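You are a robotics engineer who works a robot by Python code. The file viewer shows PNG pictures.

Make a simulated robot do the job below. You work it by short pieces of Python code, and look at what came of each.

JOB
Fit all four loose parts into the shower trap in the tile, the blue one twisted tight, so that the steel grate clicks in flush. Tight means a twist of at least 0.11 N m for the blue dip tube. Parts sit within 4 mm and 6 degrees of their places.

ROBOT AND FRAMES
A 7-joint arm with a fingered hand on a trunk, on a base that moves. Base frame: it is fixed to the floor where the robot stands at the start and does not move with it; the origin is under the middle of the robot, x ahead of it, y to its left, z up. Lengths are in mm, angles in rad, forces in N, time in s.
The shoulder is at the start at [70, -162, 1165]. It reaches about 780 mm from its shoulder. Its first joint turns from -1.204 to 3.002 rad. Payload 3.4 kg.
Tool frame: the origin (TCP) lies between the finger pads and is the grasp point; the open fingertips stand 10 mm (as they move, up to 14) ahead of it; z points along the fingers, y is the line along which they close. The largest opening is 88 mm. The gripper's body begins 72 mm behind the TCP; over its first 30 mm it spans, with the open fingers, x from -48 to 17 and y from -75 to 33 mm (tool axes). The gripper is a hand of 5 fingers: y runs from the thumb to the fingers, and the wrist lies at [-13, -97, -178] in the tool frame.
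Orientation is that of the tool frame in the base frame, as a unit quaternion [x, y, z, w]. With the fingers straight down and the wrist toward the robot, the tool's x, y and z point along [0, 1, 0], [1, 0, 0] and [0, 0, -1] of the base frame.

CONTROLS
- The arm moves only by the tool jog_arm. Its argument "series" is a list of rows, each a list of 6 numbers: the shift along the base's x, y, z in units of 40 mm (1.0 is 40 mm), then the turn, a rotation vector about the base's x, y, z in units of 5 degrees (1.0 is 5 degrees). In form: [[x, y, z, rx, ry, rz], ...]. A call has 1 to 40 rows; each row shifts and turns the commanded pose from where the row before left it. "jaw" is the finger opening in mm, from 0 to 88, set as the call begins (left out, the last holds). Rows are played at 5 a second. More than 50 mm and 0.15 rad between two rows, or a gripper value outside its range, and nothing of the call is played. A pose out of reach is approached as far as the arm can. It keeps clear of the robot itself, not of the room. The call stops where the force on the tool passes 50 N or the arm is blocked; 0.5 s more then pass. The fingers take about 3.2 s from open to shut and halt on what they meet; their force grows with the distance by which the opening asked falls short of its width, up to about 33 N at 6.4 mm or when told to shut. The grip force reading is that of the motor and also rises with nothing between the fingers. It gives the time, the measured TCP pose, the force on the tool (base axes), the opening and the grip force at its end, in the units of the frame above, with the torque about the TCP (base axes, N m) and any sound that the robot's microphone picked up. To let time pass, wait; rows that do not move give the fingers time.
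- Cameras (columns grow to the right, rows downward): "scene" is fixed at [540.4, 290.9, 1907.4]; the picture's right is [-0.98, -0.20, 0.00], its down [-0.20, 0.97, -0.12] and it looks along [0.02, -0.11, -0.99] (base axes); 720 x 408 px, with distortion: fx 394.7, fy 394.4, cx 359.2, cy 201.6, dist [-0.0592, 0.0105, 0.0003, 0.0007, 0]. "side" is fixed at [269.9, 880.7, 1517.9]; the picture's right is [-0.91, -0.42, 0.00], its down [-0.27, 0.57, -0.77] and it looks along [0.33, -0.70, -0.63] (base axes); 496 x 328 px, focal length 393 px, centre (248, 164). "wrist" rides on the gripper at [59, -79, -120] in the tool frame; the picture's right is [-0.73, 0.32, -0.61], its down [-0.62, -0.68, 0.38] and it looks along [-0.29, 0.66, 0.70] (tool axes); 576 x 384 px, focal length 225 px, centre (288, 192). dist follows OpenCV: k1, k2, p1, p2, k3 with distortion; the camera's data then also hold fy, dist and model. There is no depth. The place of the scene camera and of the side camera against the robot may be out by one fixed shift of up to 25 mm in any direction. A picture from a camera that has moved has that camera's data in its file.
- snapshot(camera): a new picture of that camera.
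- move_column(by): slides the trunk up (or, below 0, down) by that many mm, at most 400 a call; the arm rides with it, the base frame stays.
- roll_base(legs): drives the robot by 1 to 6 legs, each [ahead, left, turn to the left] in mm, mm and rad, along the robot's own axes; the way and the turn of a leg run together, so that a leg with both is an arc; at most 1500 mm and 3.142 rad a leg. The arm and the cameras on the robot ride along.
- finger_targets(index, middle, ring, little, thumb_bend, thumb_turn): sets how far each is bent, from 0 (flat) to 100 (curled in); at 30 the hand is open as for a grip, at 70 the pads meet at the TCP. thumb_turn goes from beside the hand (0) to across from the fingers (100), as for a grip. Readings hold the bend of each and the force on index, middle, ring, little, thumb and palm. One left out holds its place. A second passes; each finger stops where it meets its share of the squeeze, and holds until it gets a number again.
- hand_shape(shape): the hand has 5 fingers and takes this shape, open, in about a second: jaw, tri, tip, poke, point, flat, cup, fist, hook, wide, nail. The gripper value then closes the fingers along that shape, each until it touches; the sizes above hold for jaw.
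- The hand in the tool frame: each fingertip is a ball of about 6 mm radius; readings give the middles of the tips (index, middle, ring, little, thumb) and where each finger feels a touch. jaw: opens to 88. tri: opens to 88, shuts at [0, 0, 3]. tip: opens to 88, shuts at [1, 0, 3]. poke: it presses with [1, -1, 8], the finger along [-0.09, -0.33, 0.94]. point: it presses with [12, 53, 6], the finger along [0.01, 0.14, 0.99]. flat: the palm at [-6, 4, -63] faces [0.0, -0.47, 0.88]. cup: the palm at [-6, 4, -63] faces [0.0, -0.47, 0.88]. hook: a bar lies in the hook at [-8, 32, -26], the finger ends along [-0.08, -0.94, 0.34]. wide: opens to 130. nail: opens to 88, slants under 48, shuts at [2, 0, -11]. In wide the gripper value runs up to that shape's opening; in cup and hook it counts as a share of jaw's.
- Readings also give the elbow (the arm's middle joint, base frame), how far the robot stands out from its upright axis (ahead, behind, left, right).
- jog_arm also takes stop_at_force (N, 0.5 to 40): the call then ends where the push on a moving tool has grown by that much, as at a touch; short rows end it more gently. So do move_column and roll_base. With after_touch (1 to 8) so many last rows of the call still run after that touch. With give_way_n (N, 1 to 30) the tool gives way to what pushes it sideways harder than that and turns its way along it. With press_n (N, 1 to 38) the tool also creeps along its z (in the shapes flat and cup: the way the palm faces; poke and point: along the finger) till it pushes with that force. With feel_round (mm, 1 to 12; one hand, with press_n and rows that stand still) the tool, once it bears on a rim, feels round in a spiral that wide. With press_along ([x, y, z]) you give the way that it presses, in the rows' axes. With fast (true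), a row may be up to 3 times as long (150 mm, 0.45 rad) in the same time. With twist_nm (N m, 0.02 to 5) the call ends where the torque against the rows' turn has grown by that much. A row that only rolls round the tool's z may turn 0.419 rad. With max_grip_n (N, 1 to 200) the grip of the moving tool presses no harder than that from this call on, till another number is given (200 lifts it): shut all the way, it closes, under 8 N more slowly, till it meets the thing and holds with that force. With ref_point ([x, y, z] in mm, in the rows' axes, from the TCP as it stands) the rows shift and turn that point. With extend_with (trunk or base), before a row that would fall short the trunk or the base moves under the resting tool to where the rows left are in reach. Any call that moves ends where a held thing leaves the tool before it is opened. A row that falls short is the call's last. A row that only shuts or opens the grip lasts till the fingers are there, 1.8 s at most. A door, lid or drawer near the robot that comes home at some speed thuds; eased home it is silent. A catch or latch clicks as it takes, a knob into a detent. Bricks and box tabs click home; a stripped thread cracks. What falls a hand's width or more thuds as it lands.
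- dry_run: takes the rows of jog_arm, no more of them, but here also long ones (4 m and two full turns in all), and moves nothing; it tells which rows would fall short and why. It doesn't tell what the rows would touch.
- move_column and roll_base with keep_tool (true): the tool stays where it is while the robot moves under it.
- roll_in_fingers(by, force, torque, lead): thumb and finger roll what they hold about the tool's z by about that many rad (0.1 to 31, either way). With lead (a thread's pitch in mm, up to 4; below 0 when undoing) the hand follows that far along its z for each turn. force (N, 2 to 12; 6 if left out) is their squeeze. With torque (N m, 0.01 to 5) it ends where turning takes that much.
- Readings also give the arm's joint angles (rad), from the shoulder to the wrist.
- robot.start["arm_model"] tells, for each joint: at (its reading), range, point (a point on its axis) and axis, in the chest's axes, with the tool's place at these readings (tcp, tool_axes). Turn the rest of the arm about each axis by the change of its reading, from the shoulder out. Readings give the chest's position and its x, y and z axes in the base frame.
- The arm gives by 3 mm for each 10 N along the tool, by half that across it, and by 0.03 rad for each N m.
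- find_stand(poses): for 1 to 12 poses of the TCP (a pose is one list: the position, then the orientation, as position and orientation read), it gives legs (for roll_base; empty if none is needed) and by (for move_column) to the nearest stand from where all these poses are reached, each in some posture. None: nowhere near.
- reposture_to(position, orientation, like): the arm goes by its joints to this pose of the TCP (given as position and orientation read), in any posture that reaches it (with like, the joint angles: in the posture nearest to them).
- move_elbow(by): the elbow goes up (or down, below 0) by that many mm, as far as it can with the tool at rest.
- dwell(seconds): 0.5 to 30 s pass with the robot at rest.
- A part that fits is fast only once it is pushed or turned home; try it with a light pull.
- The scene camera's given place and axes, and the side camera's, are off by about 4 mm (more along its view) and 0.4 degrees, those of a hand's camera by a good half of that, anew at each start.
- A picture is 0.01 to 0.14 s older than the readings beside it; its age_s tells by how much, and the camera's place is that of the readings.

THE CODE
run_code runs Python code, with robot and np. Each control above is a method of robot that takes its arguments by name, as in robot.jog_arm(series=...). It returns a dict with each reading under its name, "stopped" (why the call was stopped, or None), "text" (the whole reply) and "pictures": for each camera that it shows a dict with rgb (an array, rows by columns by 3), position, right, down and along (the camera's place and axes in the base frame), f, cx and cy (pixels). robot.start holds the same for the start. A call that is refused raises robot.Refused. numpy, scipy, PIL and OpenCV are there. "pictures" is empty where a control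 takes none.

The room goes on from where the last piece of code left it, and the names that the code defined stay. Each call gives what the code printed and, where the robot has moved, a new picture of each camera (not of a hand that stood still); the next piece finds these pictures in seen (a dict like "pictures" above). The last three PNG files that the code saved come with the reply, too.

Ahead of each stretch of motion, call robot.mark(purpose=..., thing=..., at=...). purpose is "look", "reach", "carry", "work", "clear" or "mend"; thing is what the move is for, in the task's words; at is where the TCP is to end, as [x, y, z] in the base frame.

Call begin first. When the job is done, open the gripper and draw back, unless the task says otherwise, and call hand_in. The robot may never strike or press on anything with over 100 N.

Request:
begin()

```text
The code runs in /workdir/runs/start0.
t: 0.0
position: [433.1, -138.5, 1133.6]
orientation: [0.707, 0.707, 0.001, -0.001]
wrist_force: [-0.4, 0.4, 0.5]
moment: [0.0, -0.01, 0.01]
finger_gap: 87.4
gripper_force: 0.1
shape: jaw
bend: [30.0, 30.0, 30.0, 30.0, 30.0, 97.0]
finger forces: [0.0, 0.1, 0.0, 0.0, 0.0, 0.1]
fingertips: [[5.8, 49.2, 2.0], [-8.8, 50.1, 2.9], [-22.6, 49.7, 0.2], [-34.9, 48.1, -15.7], [0.3, -49.5, 0.3]]
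joint angles: [2.368, 0.899, -1.925, 2.236, 1.499, -1.328, 1.328]
elbow: [224.5, -387.2, 1312.0]
trunk travel left (down, up): [-652.0, 288.0]
robot x, y, heading: [2.6, -0.2, 0.002]
stands out: [497.0, 261.0, 261.0, 457.0]
chest position: [1.1, -1.6, 1165.5]
chest axes: [[1.0, 0.0, -0.0005], [0.0, 1.0, 0.0017], [0.0005, -0.0017, 1.0]]
at 0 s; pictures: scene, wrist, side
```

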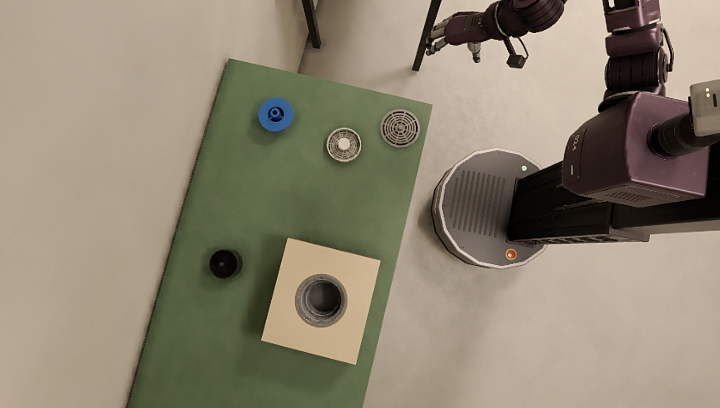

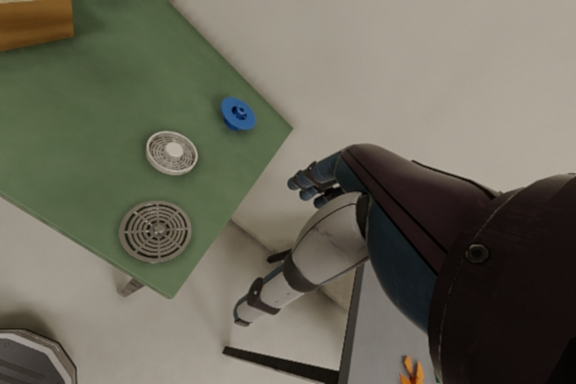

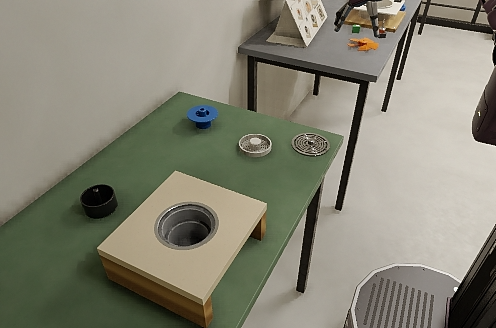

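```python
from PIL import Image
import cv2
S=robot.start
print(S.keys())
for k,p in S['pictures'].items():
    print(k,{a:b for a,b in p.items() if a!='rgb'})
print(S['arm_model'])
def crop(p,box,s,name):
    im=Image.fromarray(p['rgb']).crop(box); im=im.resize((im.width*s,im.height*s),Image.BICUBIC); im.save(name); return im
P=S['pictures']
crop(P['scene'],(240,80,440,180),6,'a.png')
crop(P['scene'],(190,220,400,380),5,'b.png')
crop(P['side'],(60,90,350,300),4,'c.png')
```

```text
dict_keys(['stopped', 'text', 't', 'position', 'orientation', 'wrist_force', 'moment', 'finger_gap', 'gripper_force', 'shape', 'bend', 'finger forces', 'fingertips', 'joint angles', 'elbow', 'trunk travel left (down, up)', 'robot x, y, heading', 'stands out', 'chest position', 'chest axes', 'pictures', 'arm_model'])
scene {'position': array([ 540.4,  290.9, 1907.4]), 'right': array([-0.9802, -0.1982,  0.    ]), 'down': array([-0.1969,  0.9735, -0.116 ]), 'along': array([ 0.023 , -0.1137, -0.9933]), 'f': 394.7, 'cx': 359.2, 'cy': 201.6, 'fy': 394.4, 'dist': array([-0.0592,  0.0105,  0.0003,  0.0007,  0.    ]), 'model': 'radial', 'age_s': 0.092}
wrist {'position': array([ 352.7,  -79.6, 1253.8]), 'right': array([ 0.3232, -0.726 ,  0.607 ]), 'down': array([-0.6811, -0.6239, -0.3835]), 'along': array([ 0.657 , -0.2894, -0.6961]), 'f': 225.4, 'cx': 288.0, 'cy': 192.0, 'age_s': 0.096}
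side {'position': array([ 269.9,  880.7, 1517.9]), 'right': array([-0.9068, -0.4215,  0.    ]), 'down': array([-0.2668,  0.5739, -0.7743]), 'along': array([ 0.3264, -0.7021, -0.6328]), 'f': 392.8, 'cx': 248.0, 'cy': 164.0, 'age_s': 0.086}
{'at': [2.36911, 0.89902, -1.92597, 2.23559, 1.49959, -1.32785, 1.3282], 'range': [[-1.15192, 2.96706], [-0.40143, 2.56563], [-2.56563, 2.56563], [0.03491, 2.51327], [-2.86234, 2.86234], [-1.41372, 1.41372], [-3.00197, 3.00197]], 'point': [[69.4, -93.1, 0.2], [69.4, -159.7, 0.3], [109.7, -232.1, 41.8], [225.3, -384.6, 146.5], [276.1, -313.2, 157.0], [334.9, -146.0, 147.5], [368.0, -146.1, 103.6]], 'axis': [[0.0, -1.0, 0.0017], [0.7165, -0.0012, -0.6976], [0.4342, -0.782, 0.4472], [-0.4819, 0.2178, 0.8487], [0.3312, 0.942, -0.0537], [0.7749, -0.239, 0.5852], [0.6023, -0.002, -0.7983]], 'slides': [False, False, False, False, False, False, False], 'tcp': [431.9, -133.8, -30.3], 'tool_axes': [[0.0002, 1.0, -0.0023], [1.0, -0.0002, 0.0006], [0.0006, -0.0023, -1.0]]}
at 0 s; pictures: a.png, b.png, c.png
```

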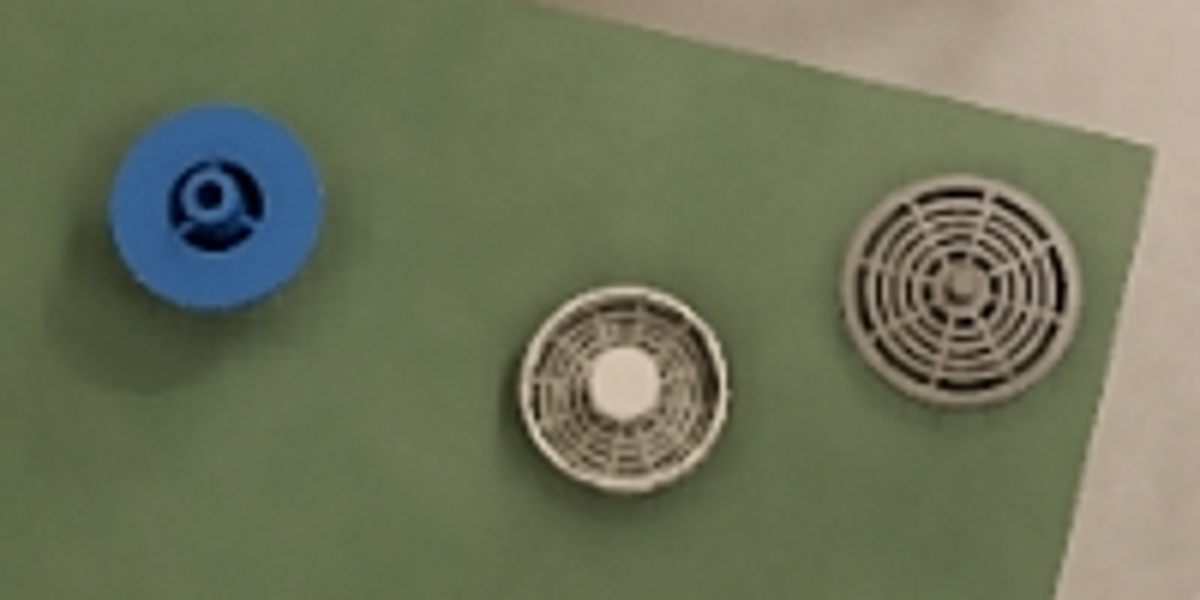

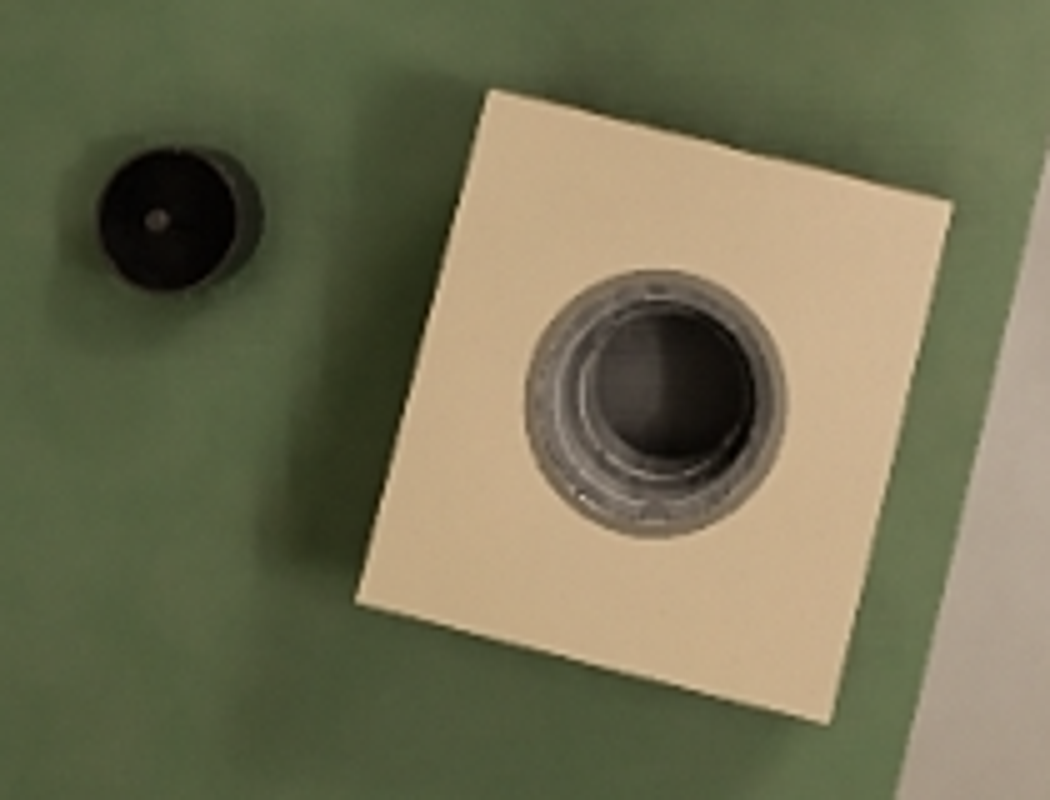

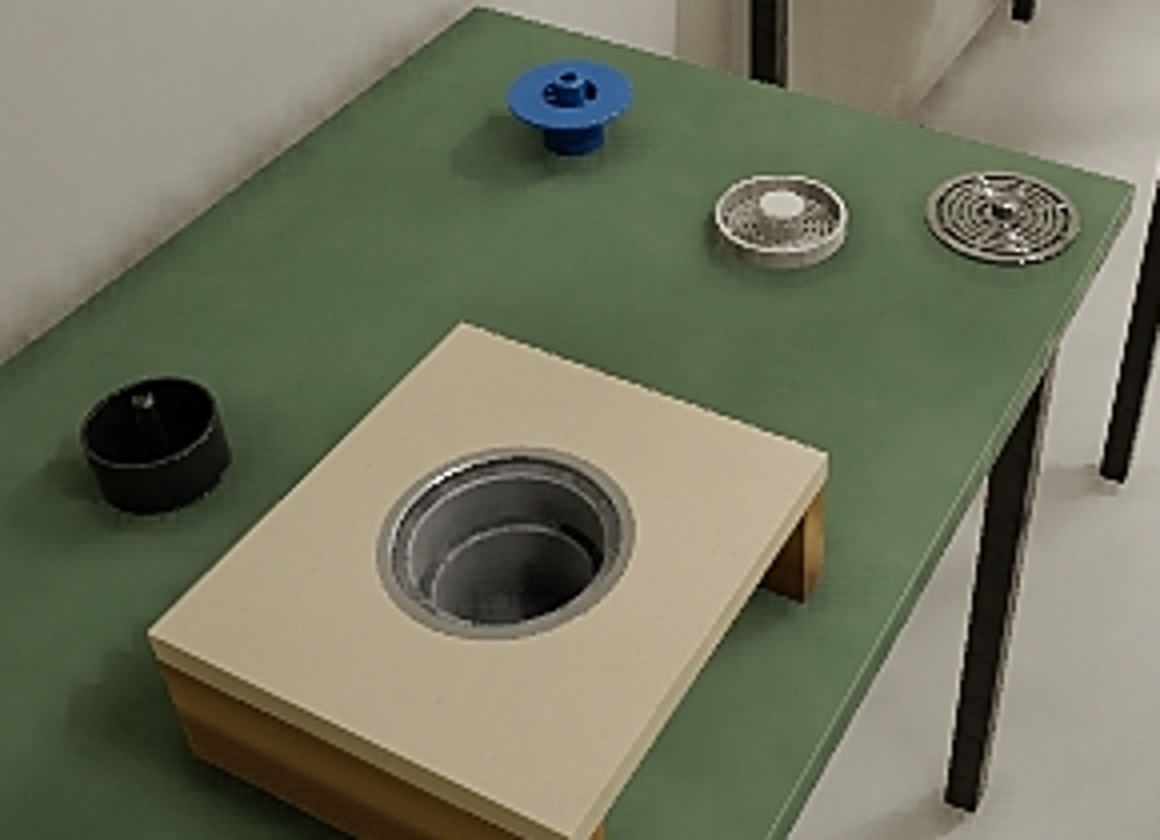

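```python
def avg(cam,n=8):
    ps=[robot.snapshot(camera=cam)['pictures'][cam] for i in range(n)]
    p=dict(ps[-1]); p['rgb']=np.mean([q['rgb'].astype(float) for q in ps],0).round().astype(np.uint8); return p
A0={c:avg(c) for c in ['scene','side','wrist']}
def crop(p,box,s,name=None,gamma=1):
    a=p['rgb']
    if gamma!=1: a=(255*(a/255.)**gamma).astype(np.uint8)
    im=Image.fromarray(a).crop(box); im=im.resize((im.width*s,im.height*s),Image.LANCZOS)
    if name: im.save(name)
    return im
crop(A0['wrist'],(100,80,300,280),6,'a.png')
crop(A0['side'],(170,95,340,170),8,'b.png',0.8)
crop(A0['side'],(70,170,230,260),8,'c.png',0.55)
print(robot.dwell.__doc__)
```

```text
None
at 0 s; pictures: a.png, b.png, c.png
```

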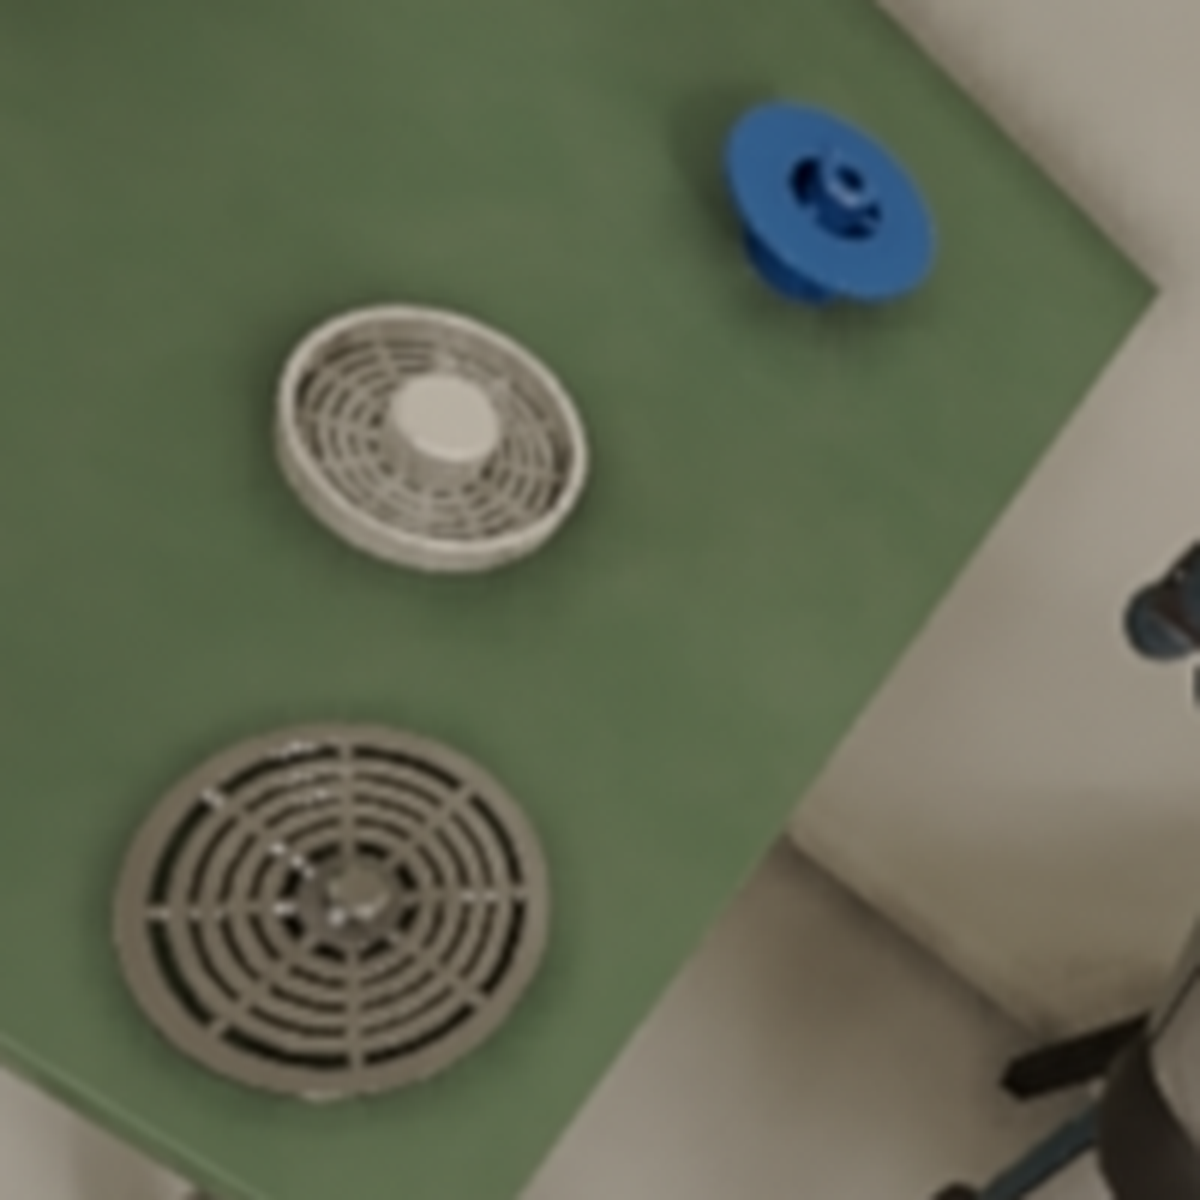

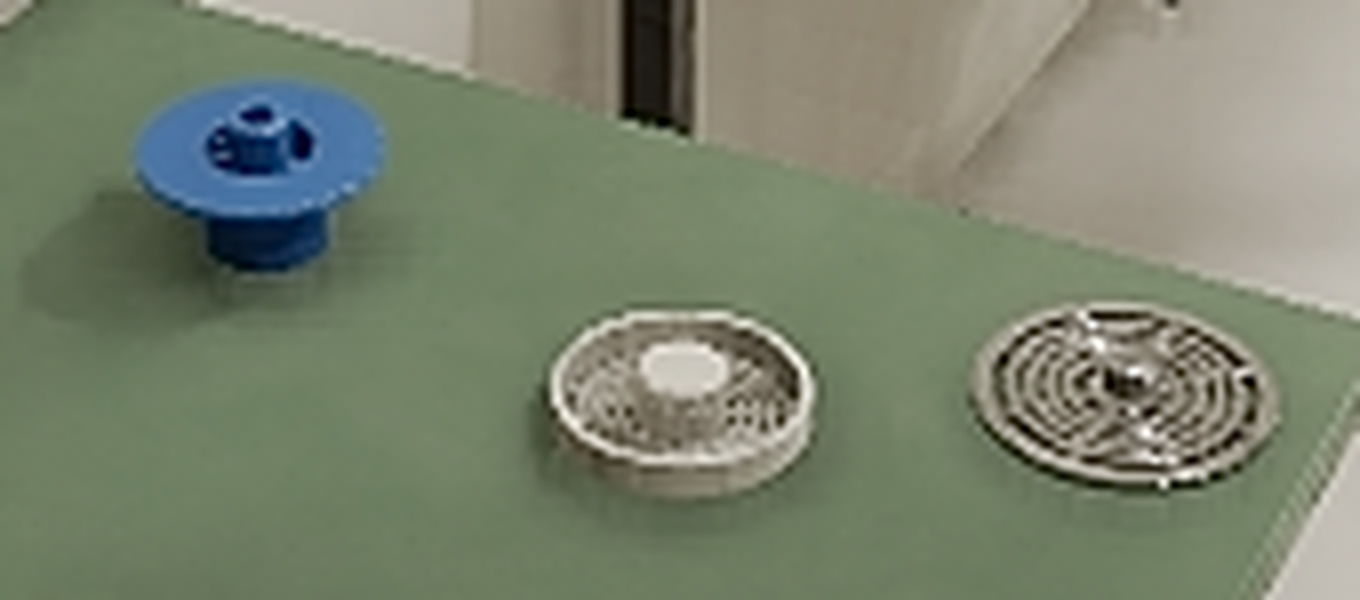

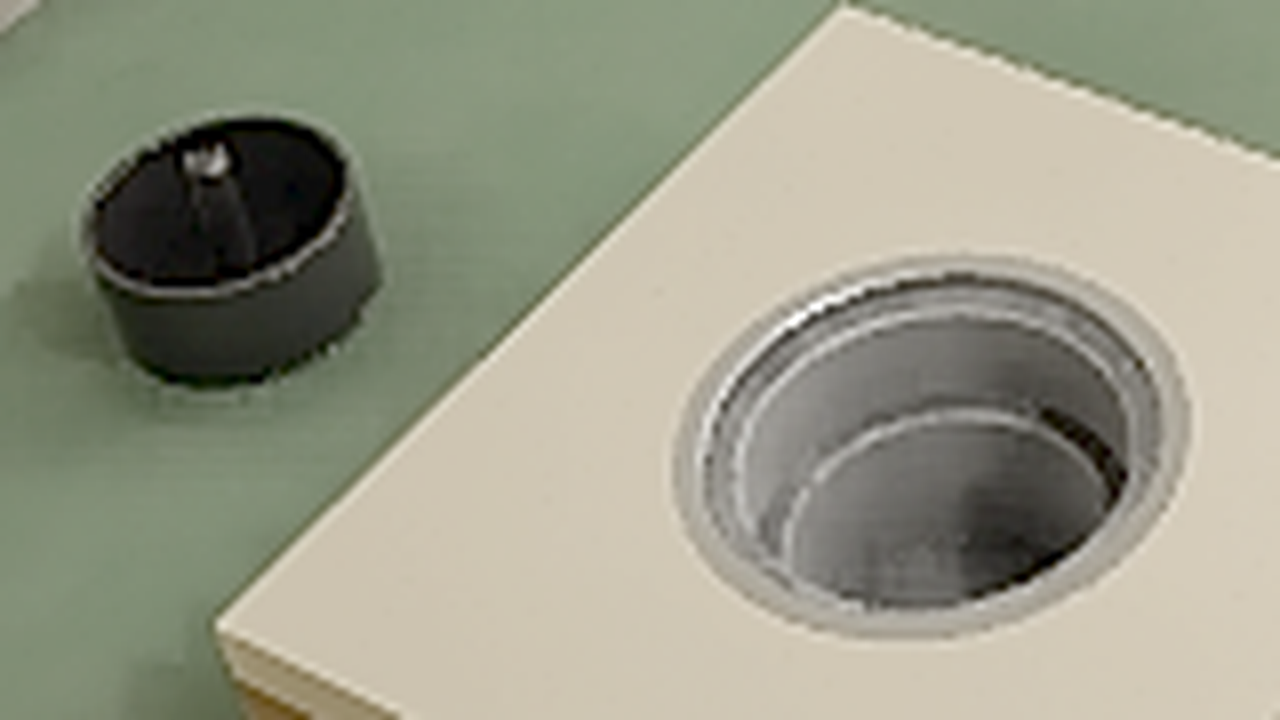

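```python
from scipy.spatial.transform import Rotation as Rot
from scipy.optimize import least_squares
np.set_printoptions(precision=2,suppress=True,linewidth=160)
def Rm(p):
    M=np.array([p['right'],p['down'],p['along']]); U,_,V=np.linalg.svd(M); return U@V
def proj(p,X):
    X=np.atleast_2d(np.array(X,float)); c=(X-p['position'])@Rm(p).T
    x=c[:,0]/c[:,2]; y=c[:,1]/c[:,2]
    if 'dist' in p and p['dist'] is not None:
        k1,k2,p1,p2,k3=p['dist']; r2=x*x+y*y; k=1+k1*r2+k2*r2**2+k3*r2**3
        x,y=x*k+2*p1*x*y+p2*(r2+2*x*x), y*k+p1*(r2+2*y*y)+2*p2*x*y
    return np.c_[p['f']*x+p['cx'],p.get('fy',p['f'])*y+p['cy']]
def ray(p,uv):
    x=(uv[0]-p['cx'])/p['f']; y=(uv[1]-p['cy'])/p.get('fy',p['f'])
    if 'dist' in p and p['dist'] is not None:
        K=np.array([[p['f'],0,p['cx']],[0,p['fy'],p['cy']],[0,0,1.]])
        x,y=cv2.undistortPoints(np.array([[uv]],float),K,np.array(p['dist']))[0,0]
    d=Rm(p).T@np.array([x,y,1]); return d/np.linalg.norm(d)
def onz(p,uv,z):
    d=ray(p,uv); return p['position']+d*(z-p['position'][2])/d[2]
def tri(obs):
    A=np.zeros((3,3)); b=np.zeros(3)
    for p,uv in obs:
        d=ray(p,uv); M=np.eye(3)-np.outer(d,d); A+=M; b+=M@p['position']
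    X=np.linalg.solve(A,b); return X,[ (proj(p,X)[0]-uv).round(1) for p,uv in obs]
sc,sd,wr=A0['scene'],A0['side'],A0['wrist']
pts={
'bluehub':dict(sc=(240+210/6,80+193/6),sd=(170+258/8,95+114/8),wr=(100+848/6,80+180/6)),
'whiteknob':dict(sc=(240+625/6,80+383/6),sd=(170+684/8,95+368/8),wr=(100+447/6,80+417/6)),
'grateknob':dict(sc=(240+962/6,80+285/6),sd=(170+1128/8,95+368/8),wr=(100+360/6,80+888/6)),
'corner1':dict(sc=(240+1156/6,80+148/6),sd=(60+1134/4,90+185/4),wr=(172,296)),
'corner2':dict(sc=(229.5,58.5),sd=(60+478/4,90+7/4),wr=(100+1159/6,80+290/6)),
'pin':dict(sc=(190+157/5,220+220/5),sd=(70+207/8,170+155/8)),
't1':dict(sc=(190+490/5,220+88/5),sd=(60+463/4,90+322/4)),
't2':dict(sc=(190+954/5,220+203/5),sd=(60+828/4,90+455/4)),
't3':dict(sc=(190+356/5,220+601/5),sd=(60+149/4,90+633/4)),
'trap':dict(sc=(190+657/5,220+404/5),sd=(70+931/8,170+444/8)),
}
cams=dict(sc=sc,sd=sd,wr=wr)
for k,o in pts.items():
    print(k,tri([(cams[c],np.array(o[c])) for c in ['sc','sd']]))
    if 'wr' in o: print('    all',tri([(cams[c],np.array(o[c])) for c in o]))
```

```text
bluehub (array([841.99, -20.91, 873.28]), [array([-1.5,  0.4]), array([1.4, 0.1])])
    all (array([844.62, -27.61, 861.42]), [array([-1. , -0.6]), array([2. , 2.1]), array([ 1.3, -2.1])])
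whiteknob (array([641.47,  20.15, 839.47]), [array([-1.3,  0.3]), array([ 1.3, -0. ])])
    all (array([642.55,  12.5 , 828.33]), [array([-1. , -1.3]), array([1.9, 1.6]), array([ 0.1, -2.4])])
grateknob (array([496.67, -59.86, 831.37]), [array([-1.2,  0.2]), array([ 1.1, -0.1])])
    all (array([496.75, -67.18, 823.41]), [array([-1. , -1.4]), array([1.6, 0.8]), array([-1.1, -1.8])])
corner1 (array([ 417.95, -151.11,  813.94]), [array([-1.5,  0.3]), array([ 1.5, -0.2])])
    all (array([ 418.16, -154.02,  811.52]), [array([-1.6, -0.4]), array([ 1.5, -0. ]), array([-1. , -0.2])])
corner2 (array([1030.76, -174.1 ,  814.15]), [array([-1.6,  0.4]), array([1.3, 0.1])])
    all (array([1035.38, -181.81,  802.83]), [array([-1.2, -0.5]), array([1.7, 1.7]), array([ 0.9, -1.3])])
pin (array([887.53, 407.01, 875.03]), [array([-1.4,  0.6]), array([1.7, 0.2])])
t1 (array([723.92, 303.81, 913.65]), [array([-1.3,  0.5]), array([1.5, 0.1])])
t2 (array([484.36, 313.25, 912.2 ]), [array([-1.4,  0.3]), array([ 1.6, -0. ])])
t3 (array([734.24, 563.71, 913.16]), [array([-1.1,  0.5]), array([1.6, 0.1])])
trap (array([609.52, 440.14, 911.71]), [array([-1.5,  0.5]), array([1.9, 0. ])])
at 0 s; pictures: none, as the robot has not moved
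```

```python
from PIL import ImageDraw
def tipsw(r):
    return np.array(r['position'])+Rot.from_quat(r['orientation']).apply(np.array(r['fingertips']))
def circ(c,r,n=72):
    t=np.linspace(0,2*np.pi,n); return np.c_[c[0]+r*np.cos(t),c[1]+r*np.sin(t),np.full(n,c[2])]
def over(p,box,s,name,pts=[],curves=[],gamma=1):
    im=crop(p,box,s,None,gamma); d=ImageDraw.Draw(im)
    for X in pts:
        u=(proj(p,X)[0]-box[:2])*s; d.ellipse([u[0]-3,u[1]-3,u[0]+3,u[1]+3],fill='red')
    for C in curves:
        for u in (proj(p,C)-box[:2])*s: d.ellipse([u[0]-1,u[1]-1,u[0]+1,u[1]+1],fill='red')
    im.save(name); return im
T=tipsw(S)
over(sc,(410,0,540,80),8,'a.png',T,gamma=.7)
over(sd,(320,0,420,60),10,'b.png',T,gamma=.7)
over(wr,(210,130,390,340),5,'c.png',T,gamma=.6)
def Q(yaw): return (Rot.from_euler('z',yaw,degrees=True)*Rot.from_quat([.70711,.70711,0,0])).as_quat().tolist()
for ps in [[[887,405,860]+Q(30),[610,438,870]+Q(45),[610,438,1000]+Q(45),[843,-25,855]+Q(0),[642,15,825]+Q(0),[497,-64,820]+Q(-20)]]:
    print(robot.find_stand(poses=ps))
for uv in [(433,104),(362,408),(229,58),(127,408)]: print(onz(sc,uv,812))
```

```text
{'stopped': None, 'text': 'legs: [[375.0, 300.0, 0.0]]\nby: 0.0', 'legs': [[375.0, 300.0, 0.0]], 'by': 0.0, 'pictures': {}}
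[ 412.92 -155.77  812.  ]
[448.49 708.71 812.  ]
[1029.24 -178.38  812.  ]
[1073.96  846.    812.  ]
at 0 s; pictures: scene, wrist, side, a.png, b.png, c.png
```

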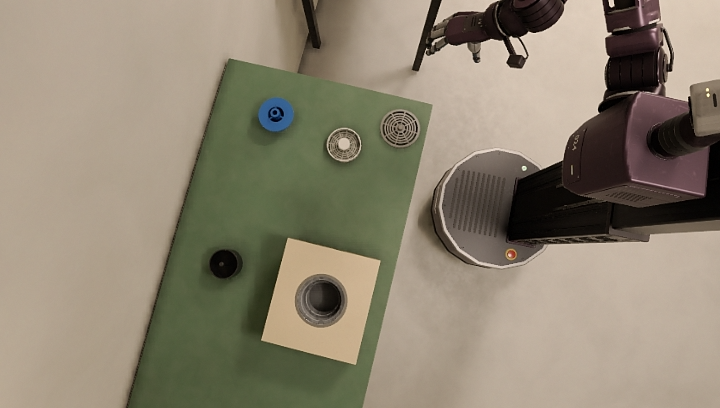

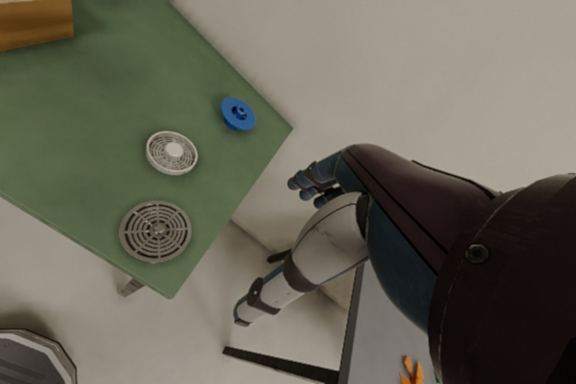

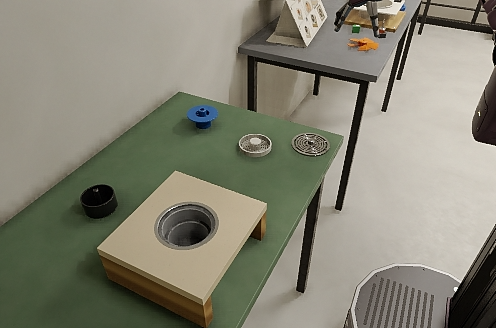

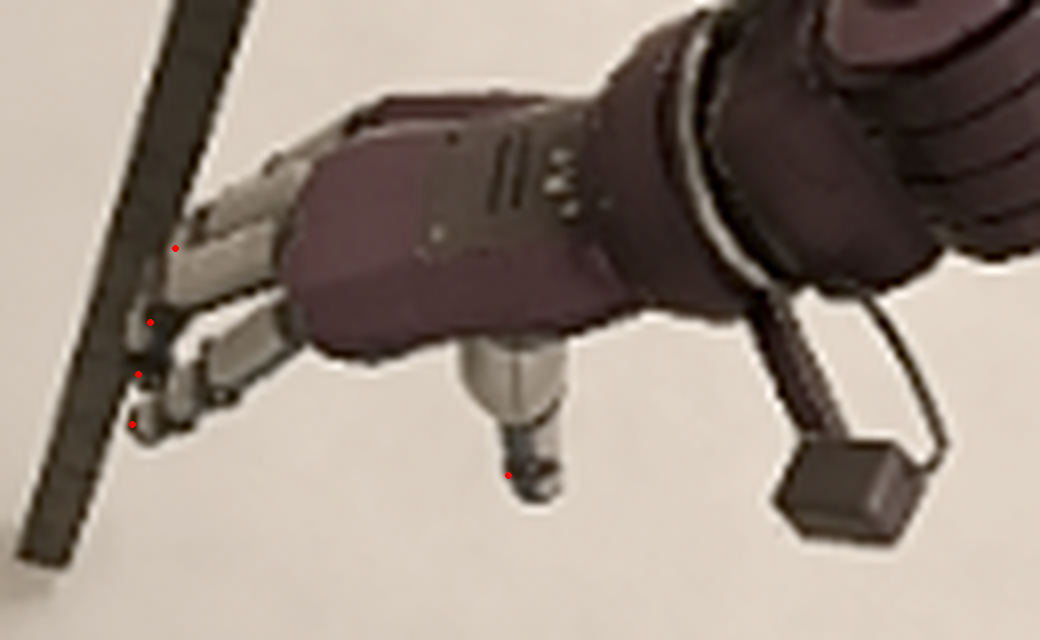

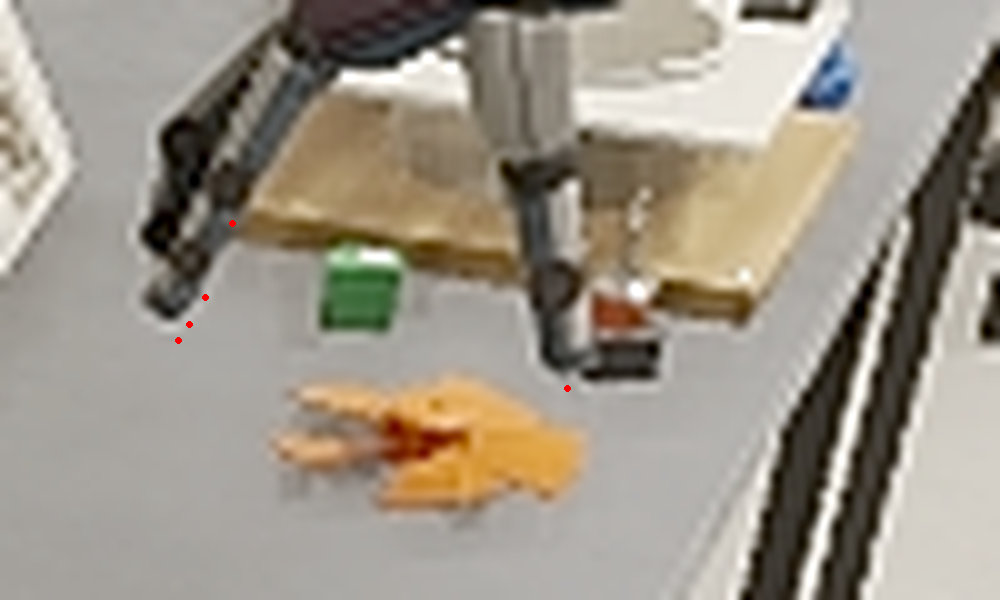

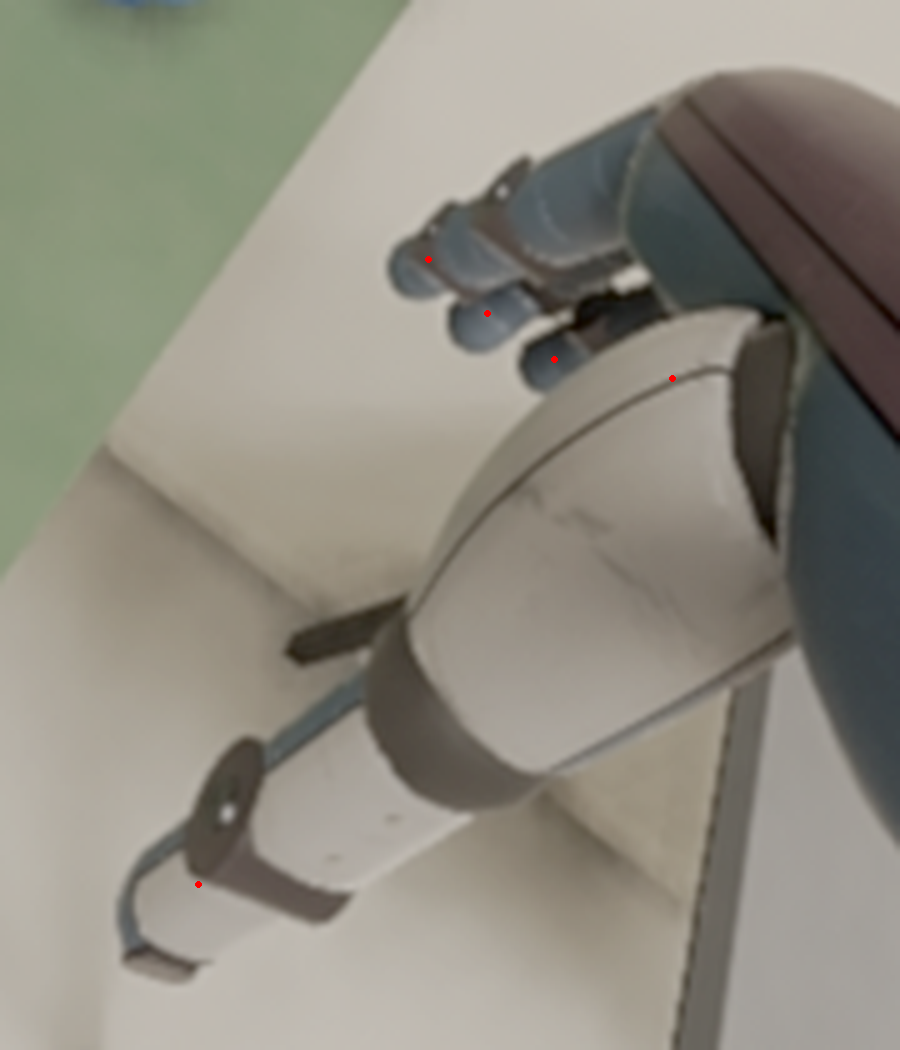

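```python
AM=S['arm_model']; q0=np.array(AM['at']); RG=np.array(AM['range']); PT=np.array(AM['point']); AX=np.array(AM['axis'])
def fk(q):
    R=np.eye(3); t=np.zeros(3); el=None
    for i in range(7):
        if i==3: el=R@PT[3]+t
        Ri=Rot.from_rotvec(AX[i]/np.linalg.norm(AX[i])*(q[i]-q0[i])).as_matrix()
        t=t+R@(PT[i]-Ri@PT[i]); R=R@Ri
    return R@np.array(AM['tcp'])+t, R@np.array(AM['tool_axes']).T, el
def ik(pos,yaw,chest,hd=0,qi=q0):
    H=Rot.from_euler('z',hd,degrees=True).as_matrix()
    pt=H.T@(np.array(pos)-chest); Rt=H.T@Rot.from_quat(Q(yaw)).as_matrix()
    mid=RG.mean(1); half=(RG[:,1]-RG[:,0])/2
    def f(q):
        p,R,_=fk(q); return np.r_[p-pt,200*Rot.from_matrix(R@Rt.T).as_rotvec(),2*((q-mid)/half)**3]
    r=least_squares(f,np.clip(qi,RG[:,0]+.01,RG[:,1]-.01),bounds=(RG[:,0],RG[:,1]))
    return r.x,np.linalg.norm(r.fun[:6]),H@fk(r.x)[2]+chest
for ch in [(280,320,1165),(300,330,1165),(300,330,1120)]:
    print(ch)
    for n,p,y in [('cup',[887,402,860],25),('cup',[887,402,1000],25),('trap',[610,435,870],60),('trap',[610,435,870],25),('trap',[610,435,870],-40),('trap',[610,435,1000],25),('blue',[843,-25,855],-15),('blue',[843,-25,855],20),('white',[642,15,825],0),('grate',[497,-64,820],-20),('grate',[497,-64,1000],0)]:
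        q,e,el=ik(p,y,np.array(ch,float)); print(n,y,q,round(e,1),el)
```

```text
(280, 320, 1165)
cup 25 [ 1.31  0.15 -1.59  1.16  0.91 -0.9   0.78] 0.0 [ 648.58  143.65 1084.89]
cup 25 [ 1.7   0.18 -1.75  1.27  1.29 -0.97  0.8 ] 0.0 [ 656.43  134.04 1201.33]
trap 60 [ 1.42  0.28 -1.9   2.2   0.63 -1.03  1.17] 0.0 [ 649.32  101.91 1111.55]
trap 25 [ 1.75 -0.09 -2.19  2.22  0.67 -1.27  2.19] 0.1 [ 653.11  211.56 1202.52]
trap -40 [ 1.86 -0.4  -2.17  1.88  1.48 -1.41  2.94] 8.5 [ 617.74  302.87 1227.92]
trap 25 [ 2.19 -0.01 -1.97  2.31  1.11 -1.09  2.08] 0.0 [ 606.71  188.79 1336.29]
blue -15 [ 1.14  1.08 -1.42  1.53  0.85 -0.89  0.96] 0.0 [ 507.03  -98.45 1098.55]
blue 20 [ 1.    1.07 -1.17  1.32  1.46 -0.77 -0.19] 0.0 [ 499.97  -98.04 1082.59]
white 0 [ 0.22  1.53 -0.9   2.25  0.37 -0.76  1.27] 0.0 [ 374.55 -147.42 1134.79]
grate -20 [ 0.45  1.88 -1.68  2.38 -0.41 -0.75  2.19] 0.0 [ 317.21 -142.34 1225.62]
grate 0 [ 1.35  2.43 -1.46  2.48  1.59 -0.78  0.08] 0.1 [ 140.47  -63.74 1214.5 ]
(300, 330, 1165)
cup 25 [ 1.33  0.22 -1.64  1.31  0.88 -0.92  0.89] 0.0 [ 667.86  131.54 1089.97]
cup 25 [ 1.74  0.24 -1.78  1.42  1.26 -0.97  0.9 ] 0.0 [ 672.96  124.69 1210.32]
trap 60 [ 1.44  0.28 -1.95  2.28  0.57 -1.07  1.25] 0.0 [ 669.82  110.6  1115.93]
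trap 25 [ 1.77 -0.13 -2.22  2.29  0.65 -1.31  2.29] 0.1 [ 670.17  232.41 1209.26]
trap -40 [ 1.87 -0.4  -2.16  1.95  1.49 -1.41  3.  ] 10.4 [ 636.97  313.   1230.88]
trap 25 [ 2.23 -0.02 -1.96  2.39  1.1  -1.1   2.17] 0.0 [ 619.51  203.09 1345.93]
blue -15 [ 1.1   1.15 -1.39  1.6   0.83 -0.89  0.97] 0.0 [ 508.04  -99.61 1100.65]
blue 20 [ 0.95  1.14 -1.13  1.4   1.46 -0.75 -0.18] 0.0 [ 500.74  -99.28 1085.76]
white 0 [ 0.2   1.61 -0.96  2.28  0.26 -0.69  1.4 ] 0.0 [ 387.59 -139.33 1157.9 ]
grate -20 [ 0.48  1.92 -1.79  2.36 -0.54 -0.71  2.27] 0.0 [ 326.52 -129.19 1234.09]
grate 0 [ 1.39  2.5  -1.49  2.46  1.68 -0.8  -0.06] 0.1 [ 142.47  -36.79 1208.67]
(300, 330, 1120)
cup 25 [ 1.47  0.23 -1.71  1.37  1.   -0.94  0.93] 0.0 [ 674.59  126.51 1085.74]
cup 25 [ 1.85  0.23 -1.8   1.4   1.39 -0.99  0.85] 0.0 [ 666.58  127.1  1198.23]
trap 60 [ 1.64  0.26 -1.94  2.34  0.7  -1.03  1.34] 0.0 [ 674.97  117.58 1130.46]
trap 25 [ 1.95 -0.12 -2.14  2.36  0.79 -1.24  2.3 ] 0.1 [ 657.35  231.06 1218.54]
trap -40 [ 2.03 -0.4  -2.07  2.    1.61 -1.41  2.98] 4.0 [ 621.91  314.25 1228.82]
trap 25 [ 2.34  0.06 -1.87  2.37  1.28 -1.06  2.03] 0.0 [ 597.14  180.83 1330.73]
blue -15 [ 1.28  1.19 -1.49  1.66  0.92 -0.96  0.95] 0.0 [ 505.86 -105.73 1082.33]
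blue 20 [ 1.11  1.19 -1.24  1.46  1.5  -0.81 -0.14] 0.0 [ 498.54 -106.74 1067.16]
white 0 [ 0.29  1.72 -0.94  2.37  0.42 -0.7   1.34] 0.0 [ 378.51 -138.5  1148.92]
grate -20 [ 0.67  2.11 -1.81  2.46 -0.32 -0.58  2.04] 0.0 [ 281.18 -109.46 1221.38]
grate 0 [ 1.48  2.49 -1.3   2.43  1.81 -1.02 -0.04] 0.1 [ 142.01  -38.95 1148.07]
at 0 s; pictures: none, as the robot has not moved
```

```python
for n,p,y in [('cup',[887,402,860],25),('trap',[610,435,870],90),('trap',[610,435,870],40),('trap',[610,435,870],-10),('blue',[843,-25,855],0),('white',[642,15,825],0),('grate',[497,-64,820],-20)]:
    q,e,el=ik(p,y,np.array([240,350,1165.])); print(n,y,q,round(e,1),el)
robot.mark(purpose='reach',thing='black cup',at=[887,402,860])
r=robot.roll_base(legs=[[238,350,0]]); print(r['text'])
r=robot.hand_shape(shape='tri'); print(r['text'])
```

```text
cup 25 [ 1.28  0.12 -1.48  0.93  1.01 -0.85  0.51] 0.0 [ 607.36  181.22 1079.33]
trap 90 [ 1.27  0.46 -1.64  1.97  1.28 -0.84 -0.05] 0.0 [ 586.14   79.92 1078.78]
trap 40 [ 1.54  0.28 -2.01  2.19  0.58 -1.12  1.55] 0.0 [ 612.6   128.31 1143.36]
trap -10 [ 1.88 -0.22 -2.26  2.07  1.05 -1.3   2.63] 0.1 [ 597.76  279.11 1237.53]
blue 0 [ 1.09  0.97 -1.23  1.15  1.22 -0.77  0.22] 0.0 [ 488.51  -49.09 1082.46]
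white 0 [ 0.32  1.47 -0.88  2.07  0.59 -0.69  1.03] 0.0 [ 342.91 -115.11 1122.23]
grate -20 [ 0.53  1.86 -1.59  2.25 -0.19 -0.6   2.03] 0.0 [ 278.05 -113.79 1218.31]
t: 2.7
position: [673.2, 212.1, 1133.7]
orientation: [0.708, 0.706, 0.001, -0.002]
wrist_force: [1.5, 0.2, -0.2]
moment: [0.0, 0.03, 0.01]
finger_gap: 87.4
gripper_force: 0.0
shape: jaw
bend: [30.0, 30.0, 30.0, 30.0, 30.0, 97.0]
finger forces: [0.0, 0.0, 0.1, 0.0, 0.0, 0.0]
fingertips: [[5.8, 49.2, 2.0], [-8.8, 50.1, 2.9], [-22.6, 49.7, 0.2], [-34.9, 48.1, -15.7], [0.3, -49.5, 0.3]]
joint angles: [2.368, 0.904, -1.927, 2.236, 1.499, -1.326, 1.326]
elbow: [464.7, -36.2, 1309.6]
trunk travel left (down, up): [-652.0, 288.0]
robot x, y, heading: [241.6, 354.3, -0.002]
stands out: [496.0, 261.0, 261.0, 460.0]
chest position: [241.5, 348.9, 1166.4]
chest axes: [[1.0, -0.0017, 0.0], [0.0017, 1.0, 0.0028], [0.0, -0.0028, 1.0]]
t: 3.6
position: [674.1, 213.8, 1134.0]
orientation: [0.708, 0.706, 0.001, -0.001]
wrist_force: [-0.6, -0.3, 0.1]
moment: [0.05, 0.02, -0.02]
finger_gap: 86.2
gripper_force: 0.1
shape: tri
bend: [31.0, 30.0, 92.0, 92.0, 30.0, 97.0]
finger forces: [0.0, 0.1, 0.0, 0.0, 0.0, 0.0]
fingertips: [[7.3, 49.3, 2.7], [-6.7, 50.4, 3.3], [-20.7, -5.6, -42.8], [-31.1, -6.9, -46.1], [0.3, -49.5, 0.3]]
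joint angles: [2.368, 0.901, -1.925, 2.236, 1.499, -1.328, 1.328]
elbow: [465.2, -33.0, 1311.3]
trunk travel left (down, up): [-652.0, 288.0]
robot x, y, heading: [241.6, 354.4, -0.002]
stands out: [497.0, 261.0, 261.0, 458.0]
chest position: [242.9, 350.6, 1164.5]
chest axes: [[1.0, -0.0017, -0.0004], [0.0017, 1.0, 0.0017], [0.0004, -0.0017, 1.0]]
at 4 s; pictures: scene, wrist, side
```

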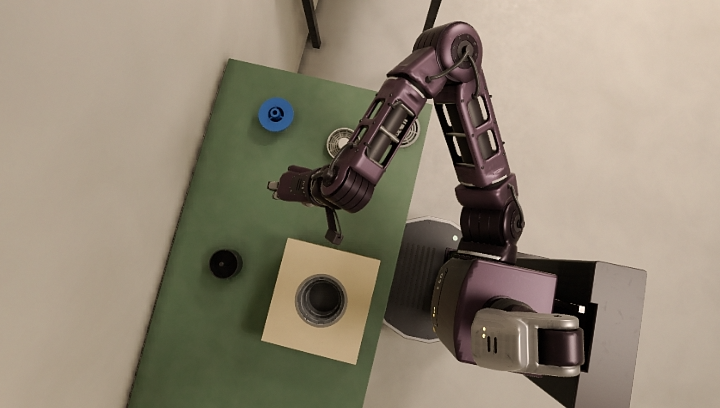

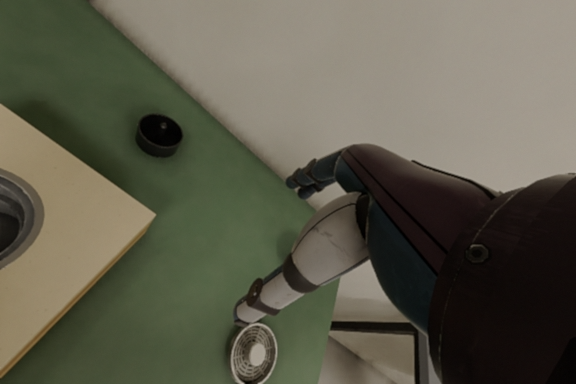

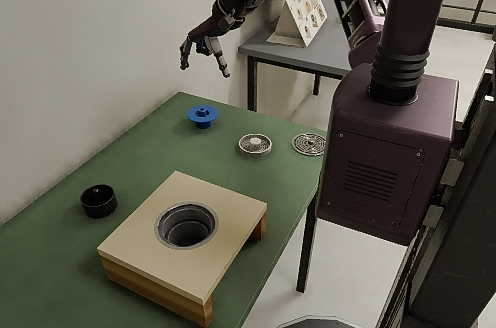

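```python
R1=r
A1={c:avg(c,6) for c in ['scene','side','wrist']}
crop(A1['wrist'],(0,90,200,280),6,'a.png',.6)
crop(A1['wrist'],(200,290,320,384),8,'b.png',.8)
over(A1['side'],(165,0,275,90),10,'c.png',tipsw(r),gamma=.6)
print({a:b for a,b in A1['wrist'].items() if a!='rgb'})
```

```text
{'position': array([ 594.2,  274.1, 1254.4]), 'right': array([ 0.32, -0.73,  0.61]), 'down': array([-0.68, -0.62, -0.39]), 'along': array([ 0.66, -0.29, -0.7 ]), 'f': 225.4, 'cx': 288.0, 'cy': 192.0, 'age_s': 0.089}
at 4 s; pictures: a.png, b.png, c.png
```

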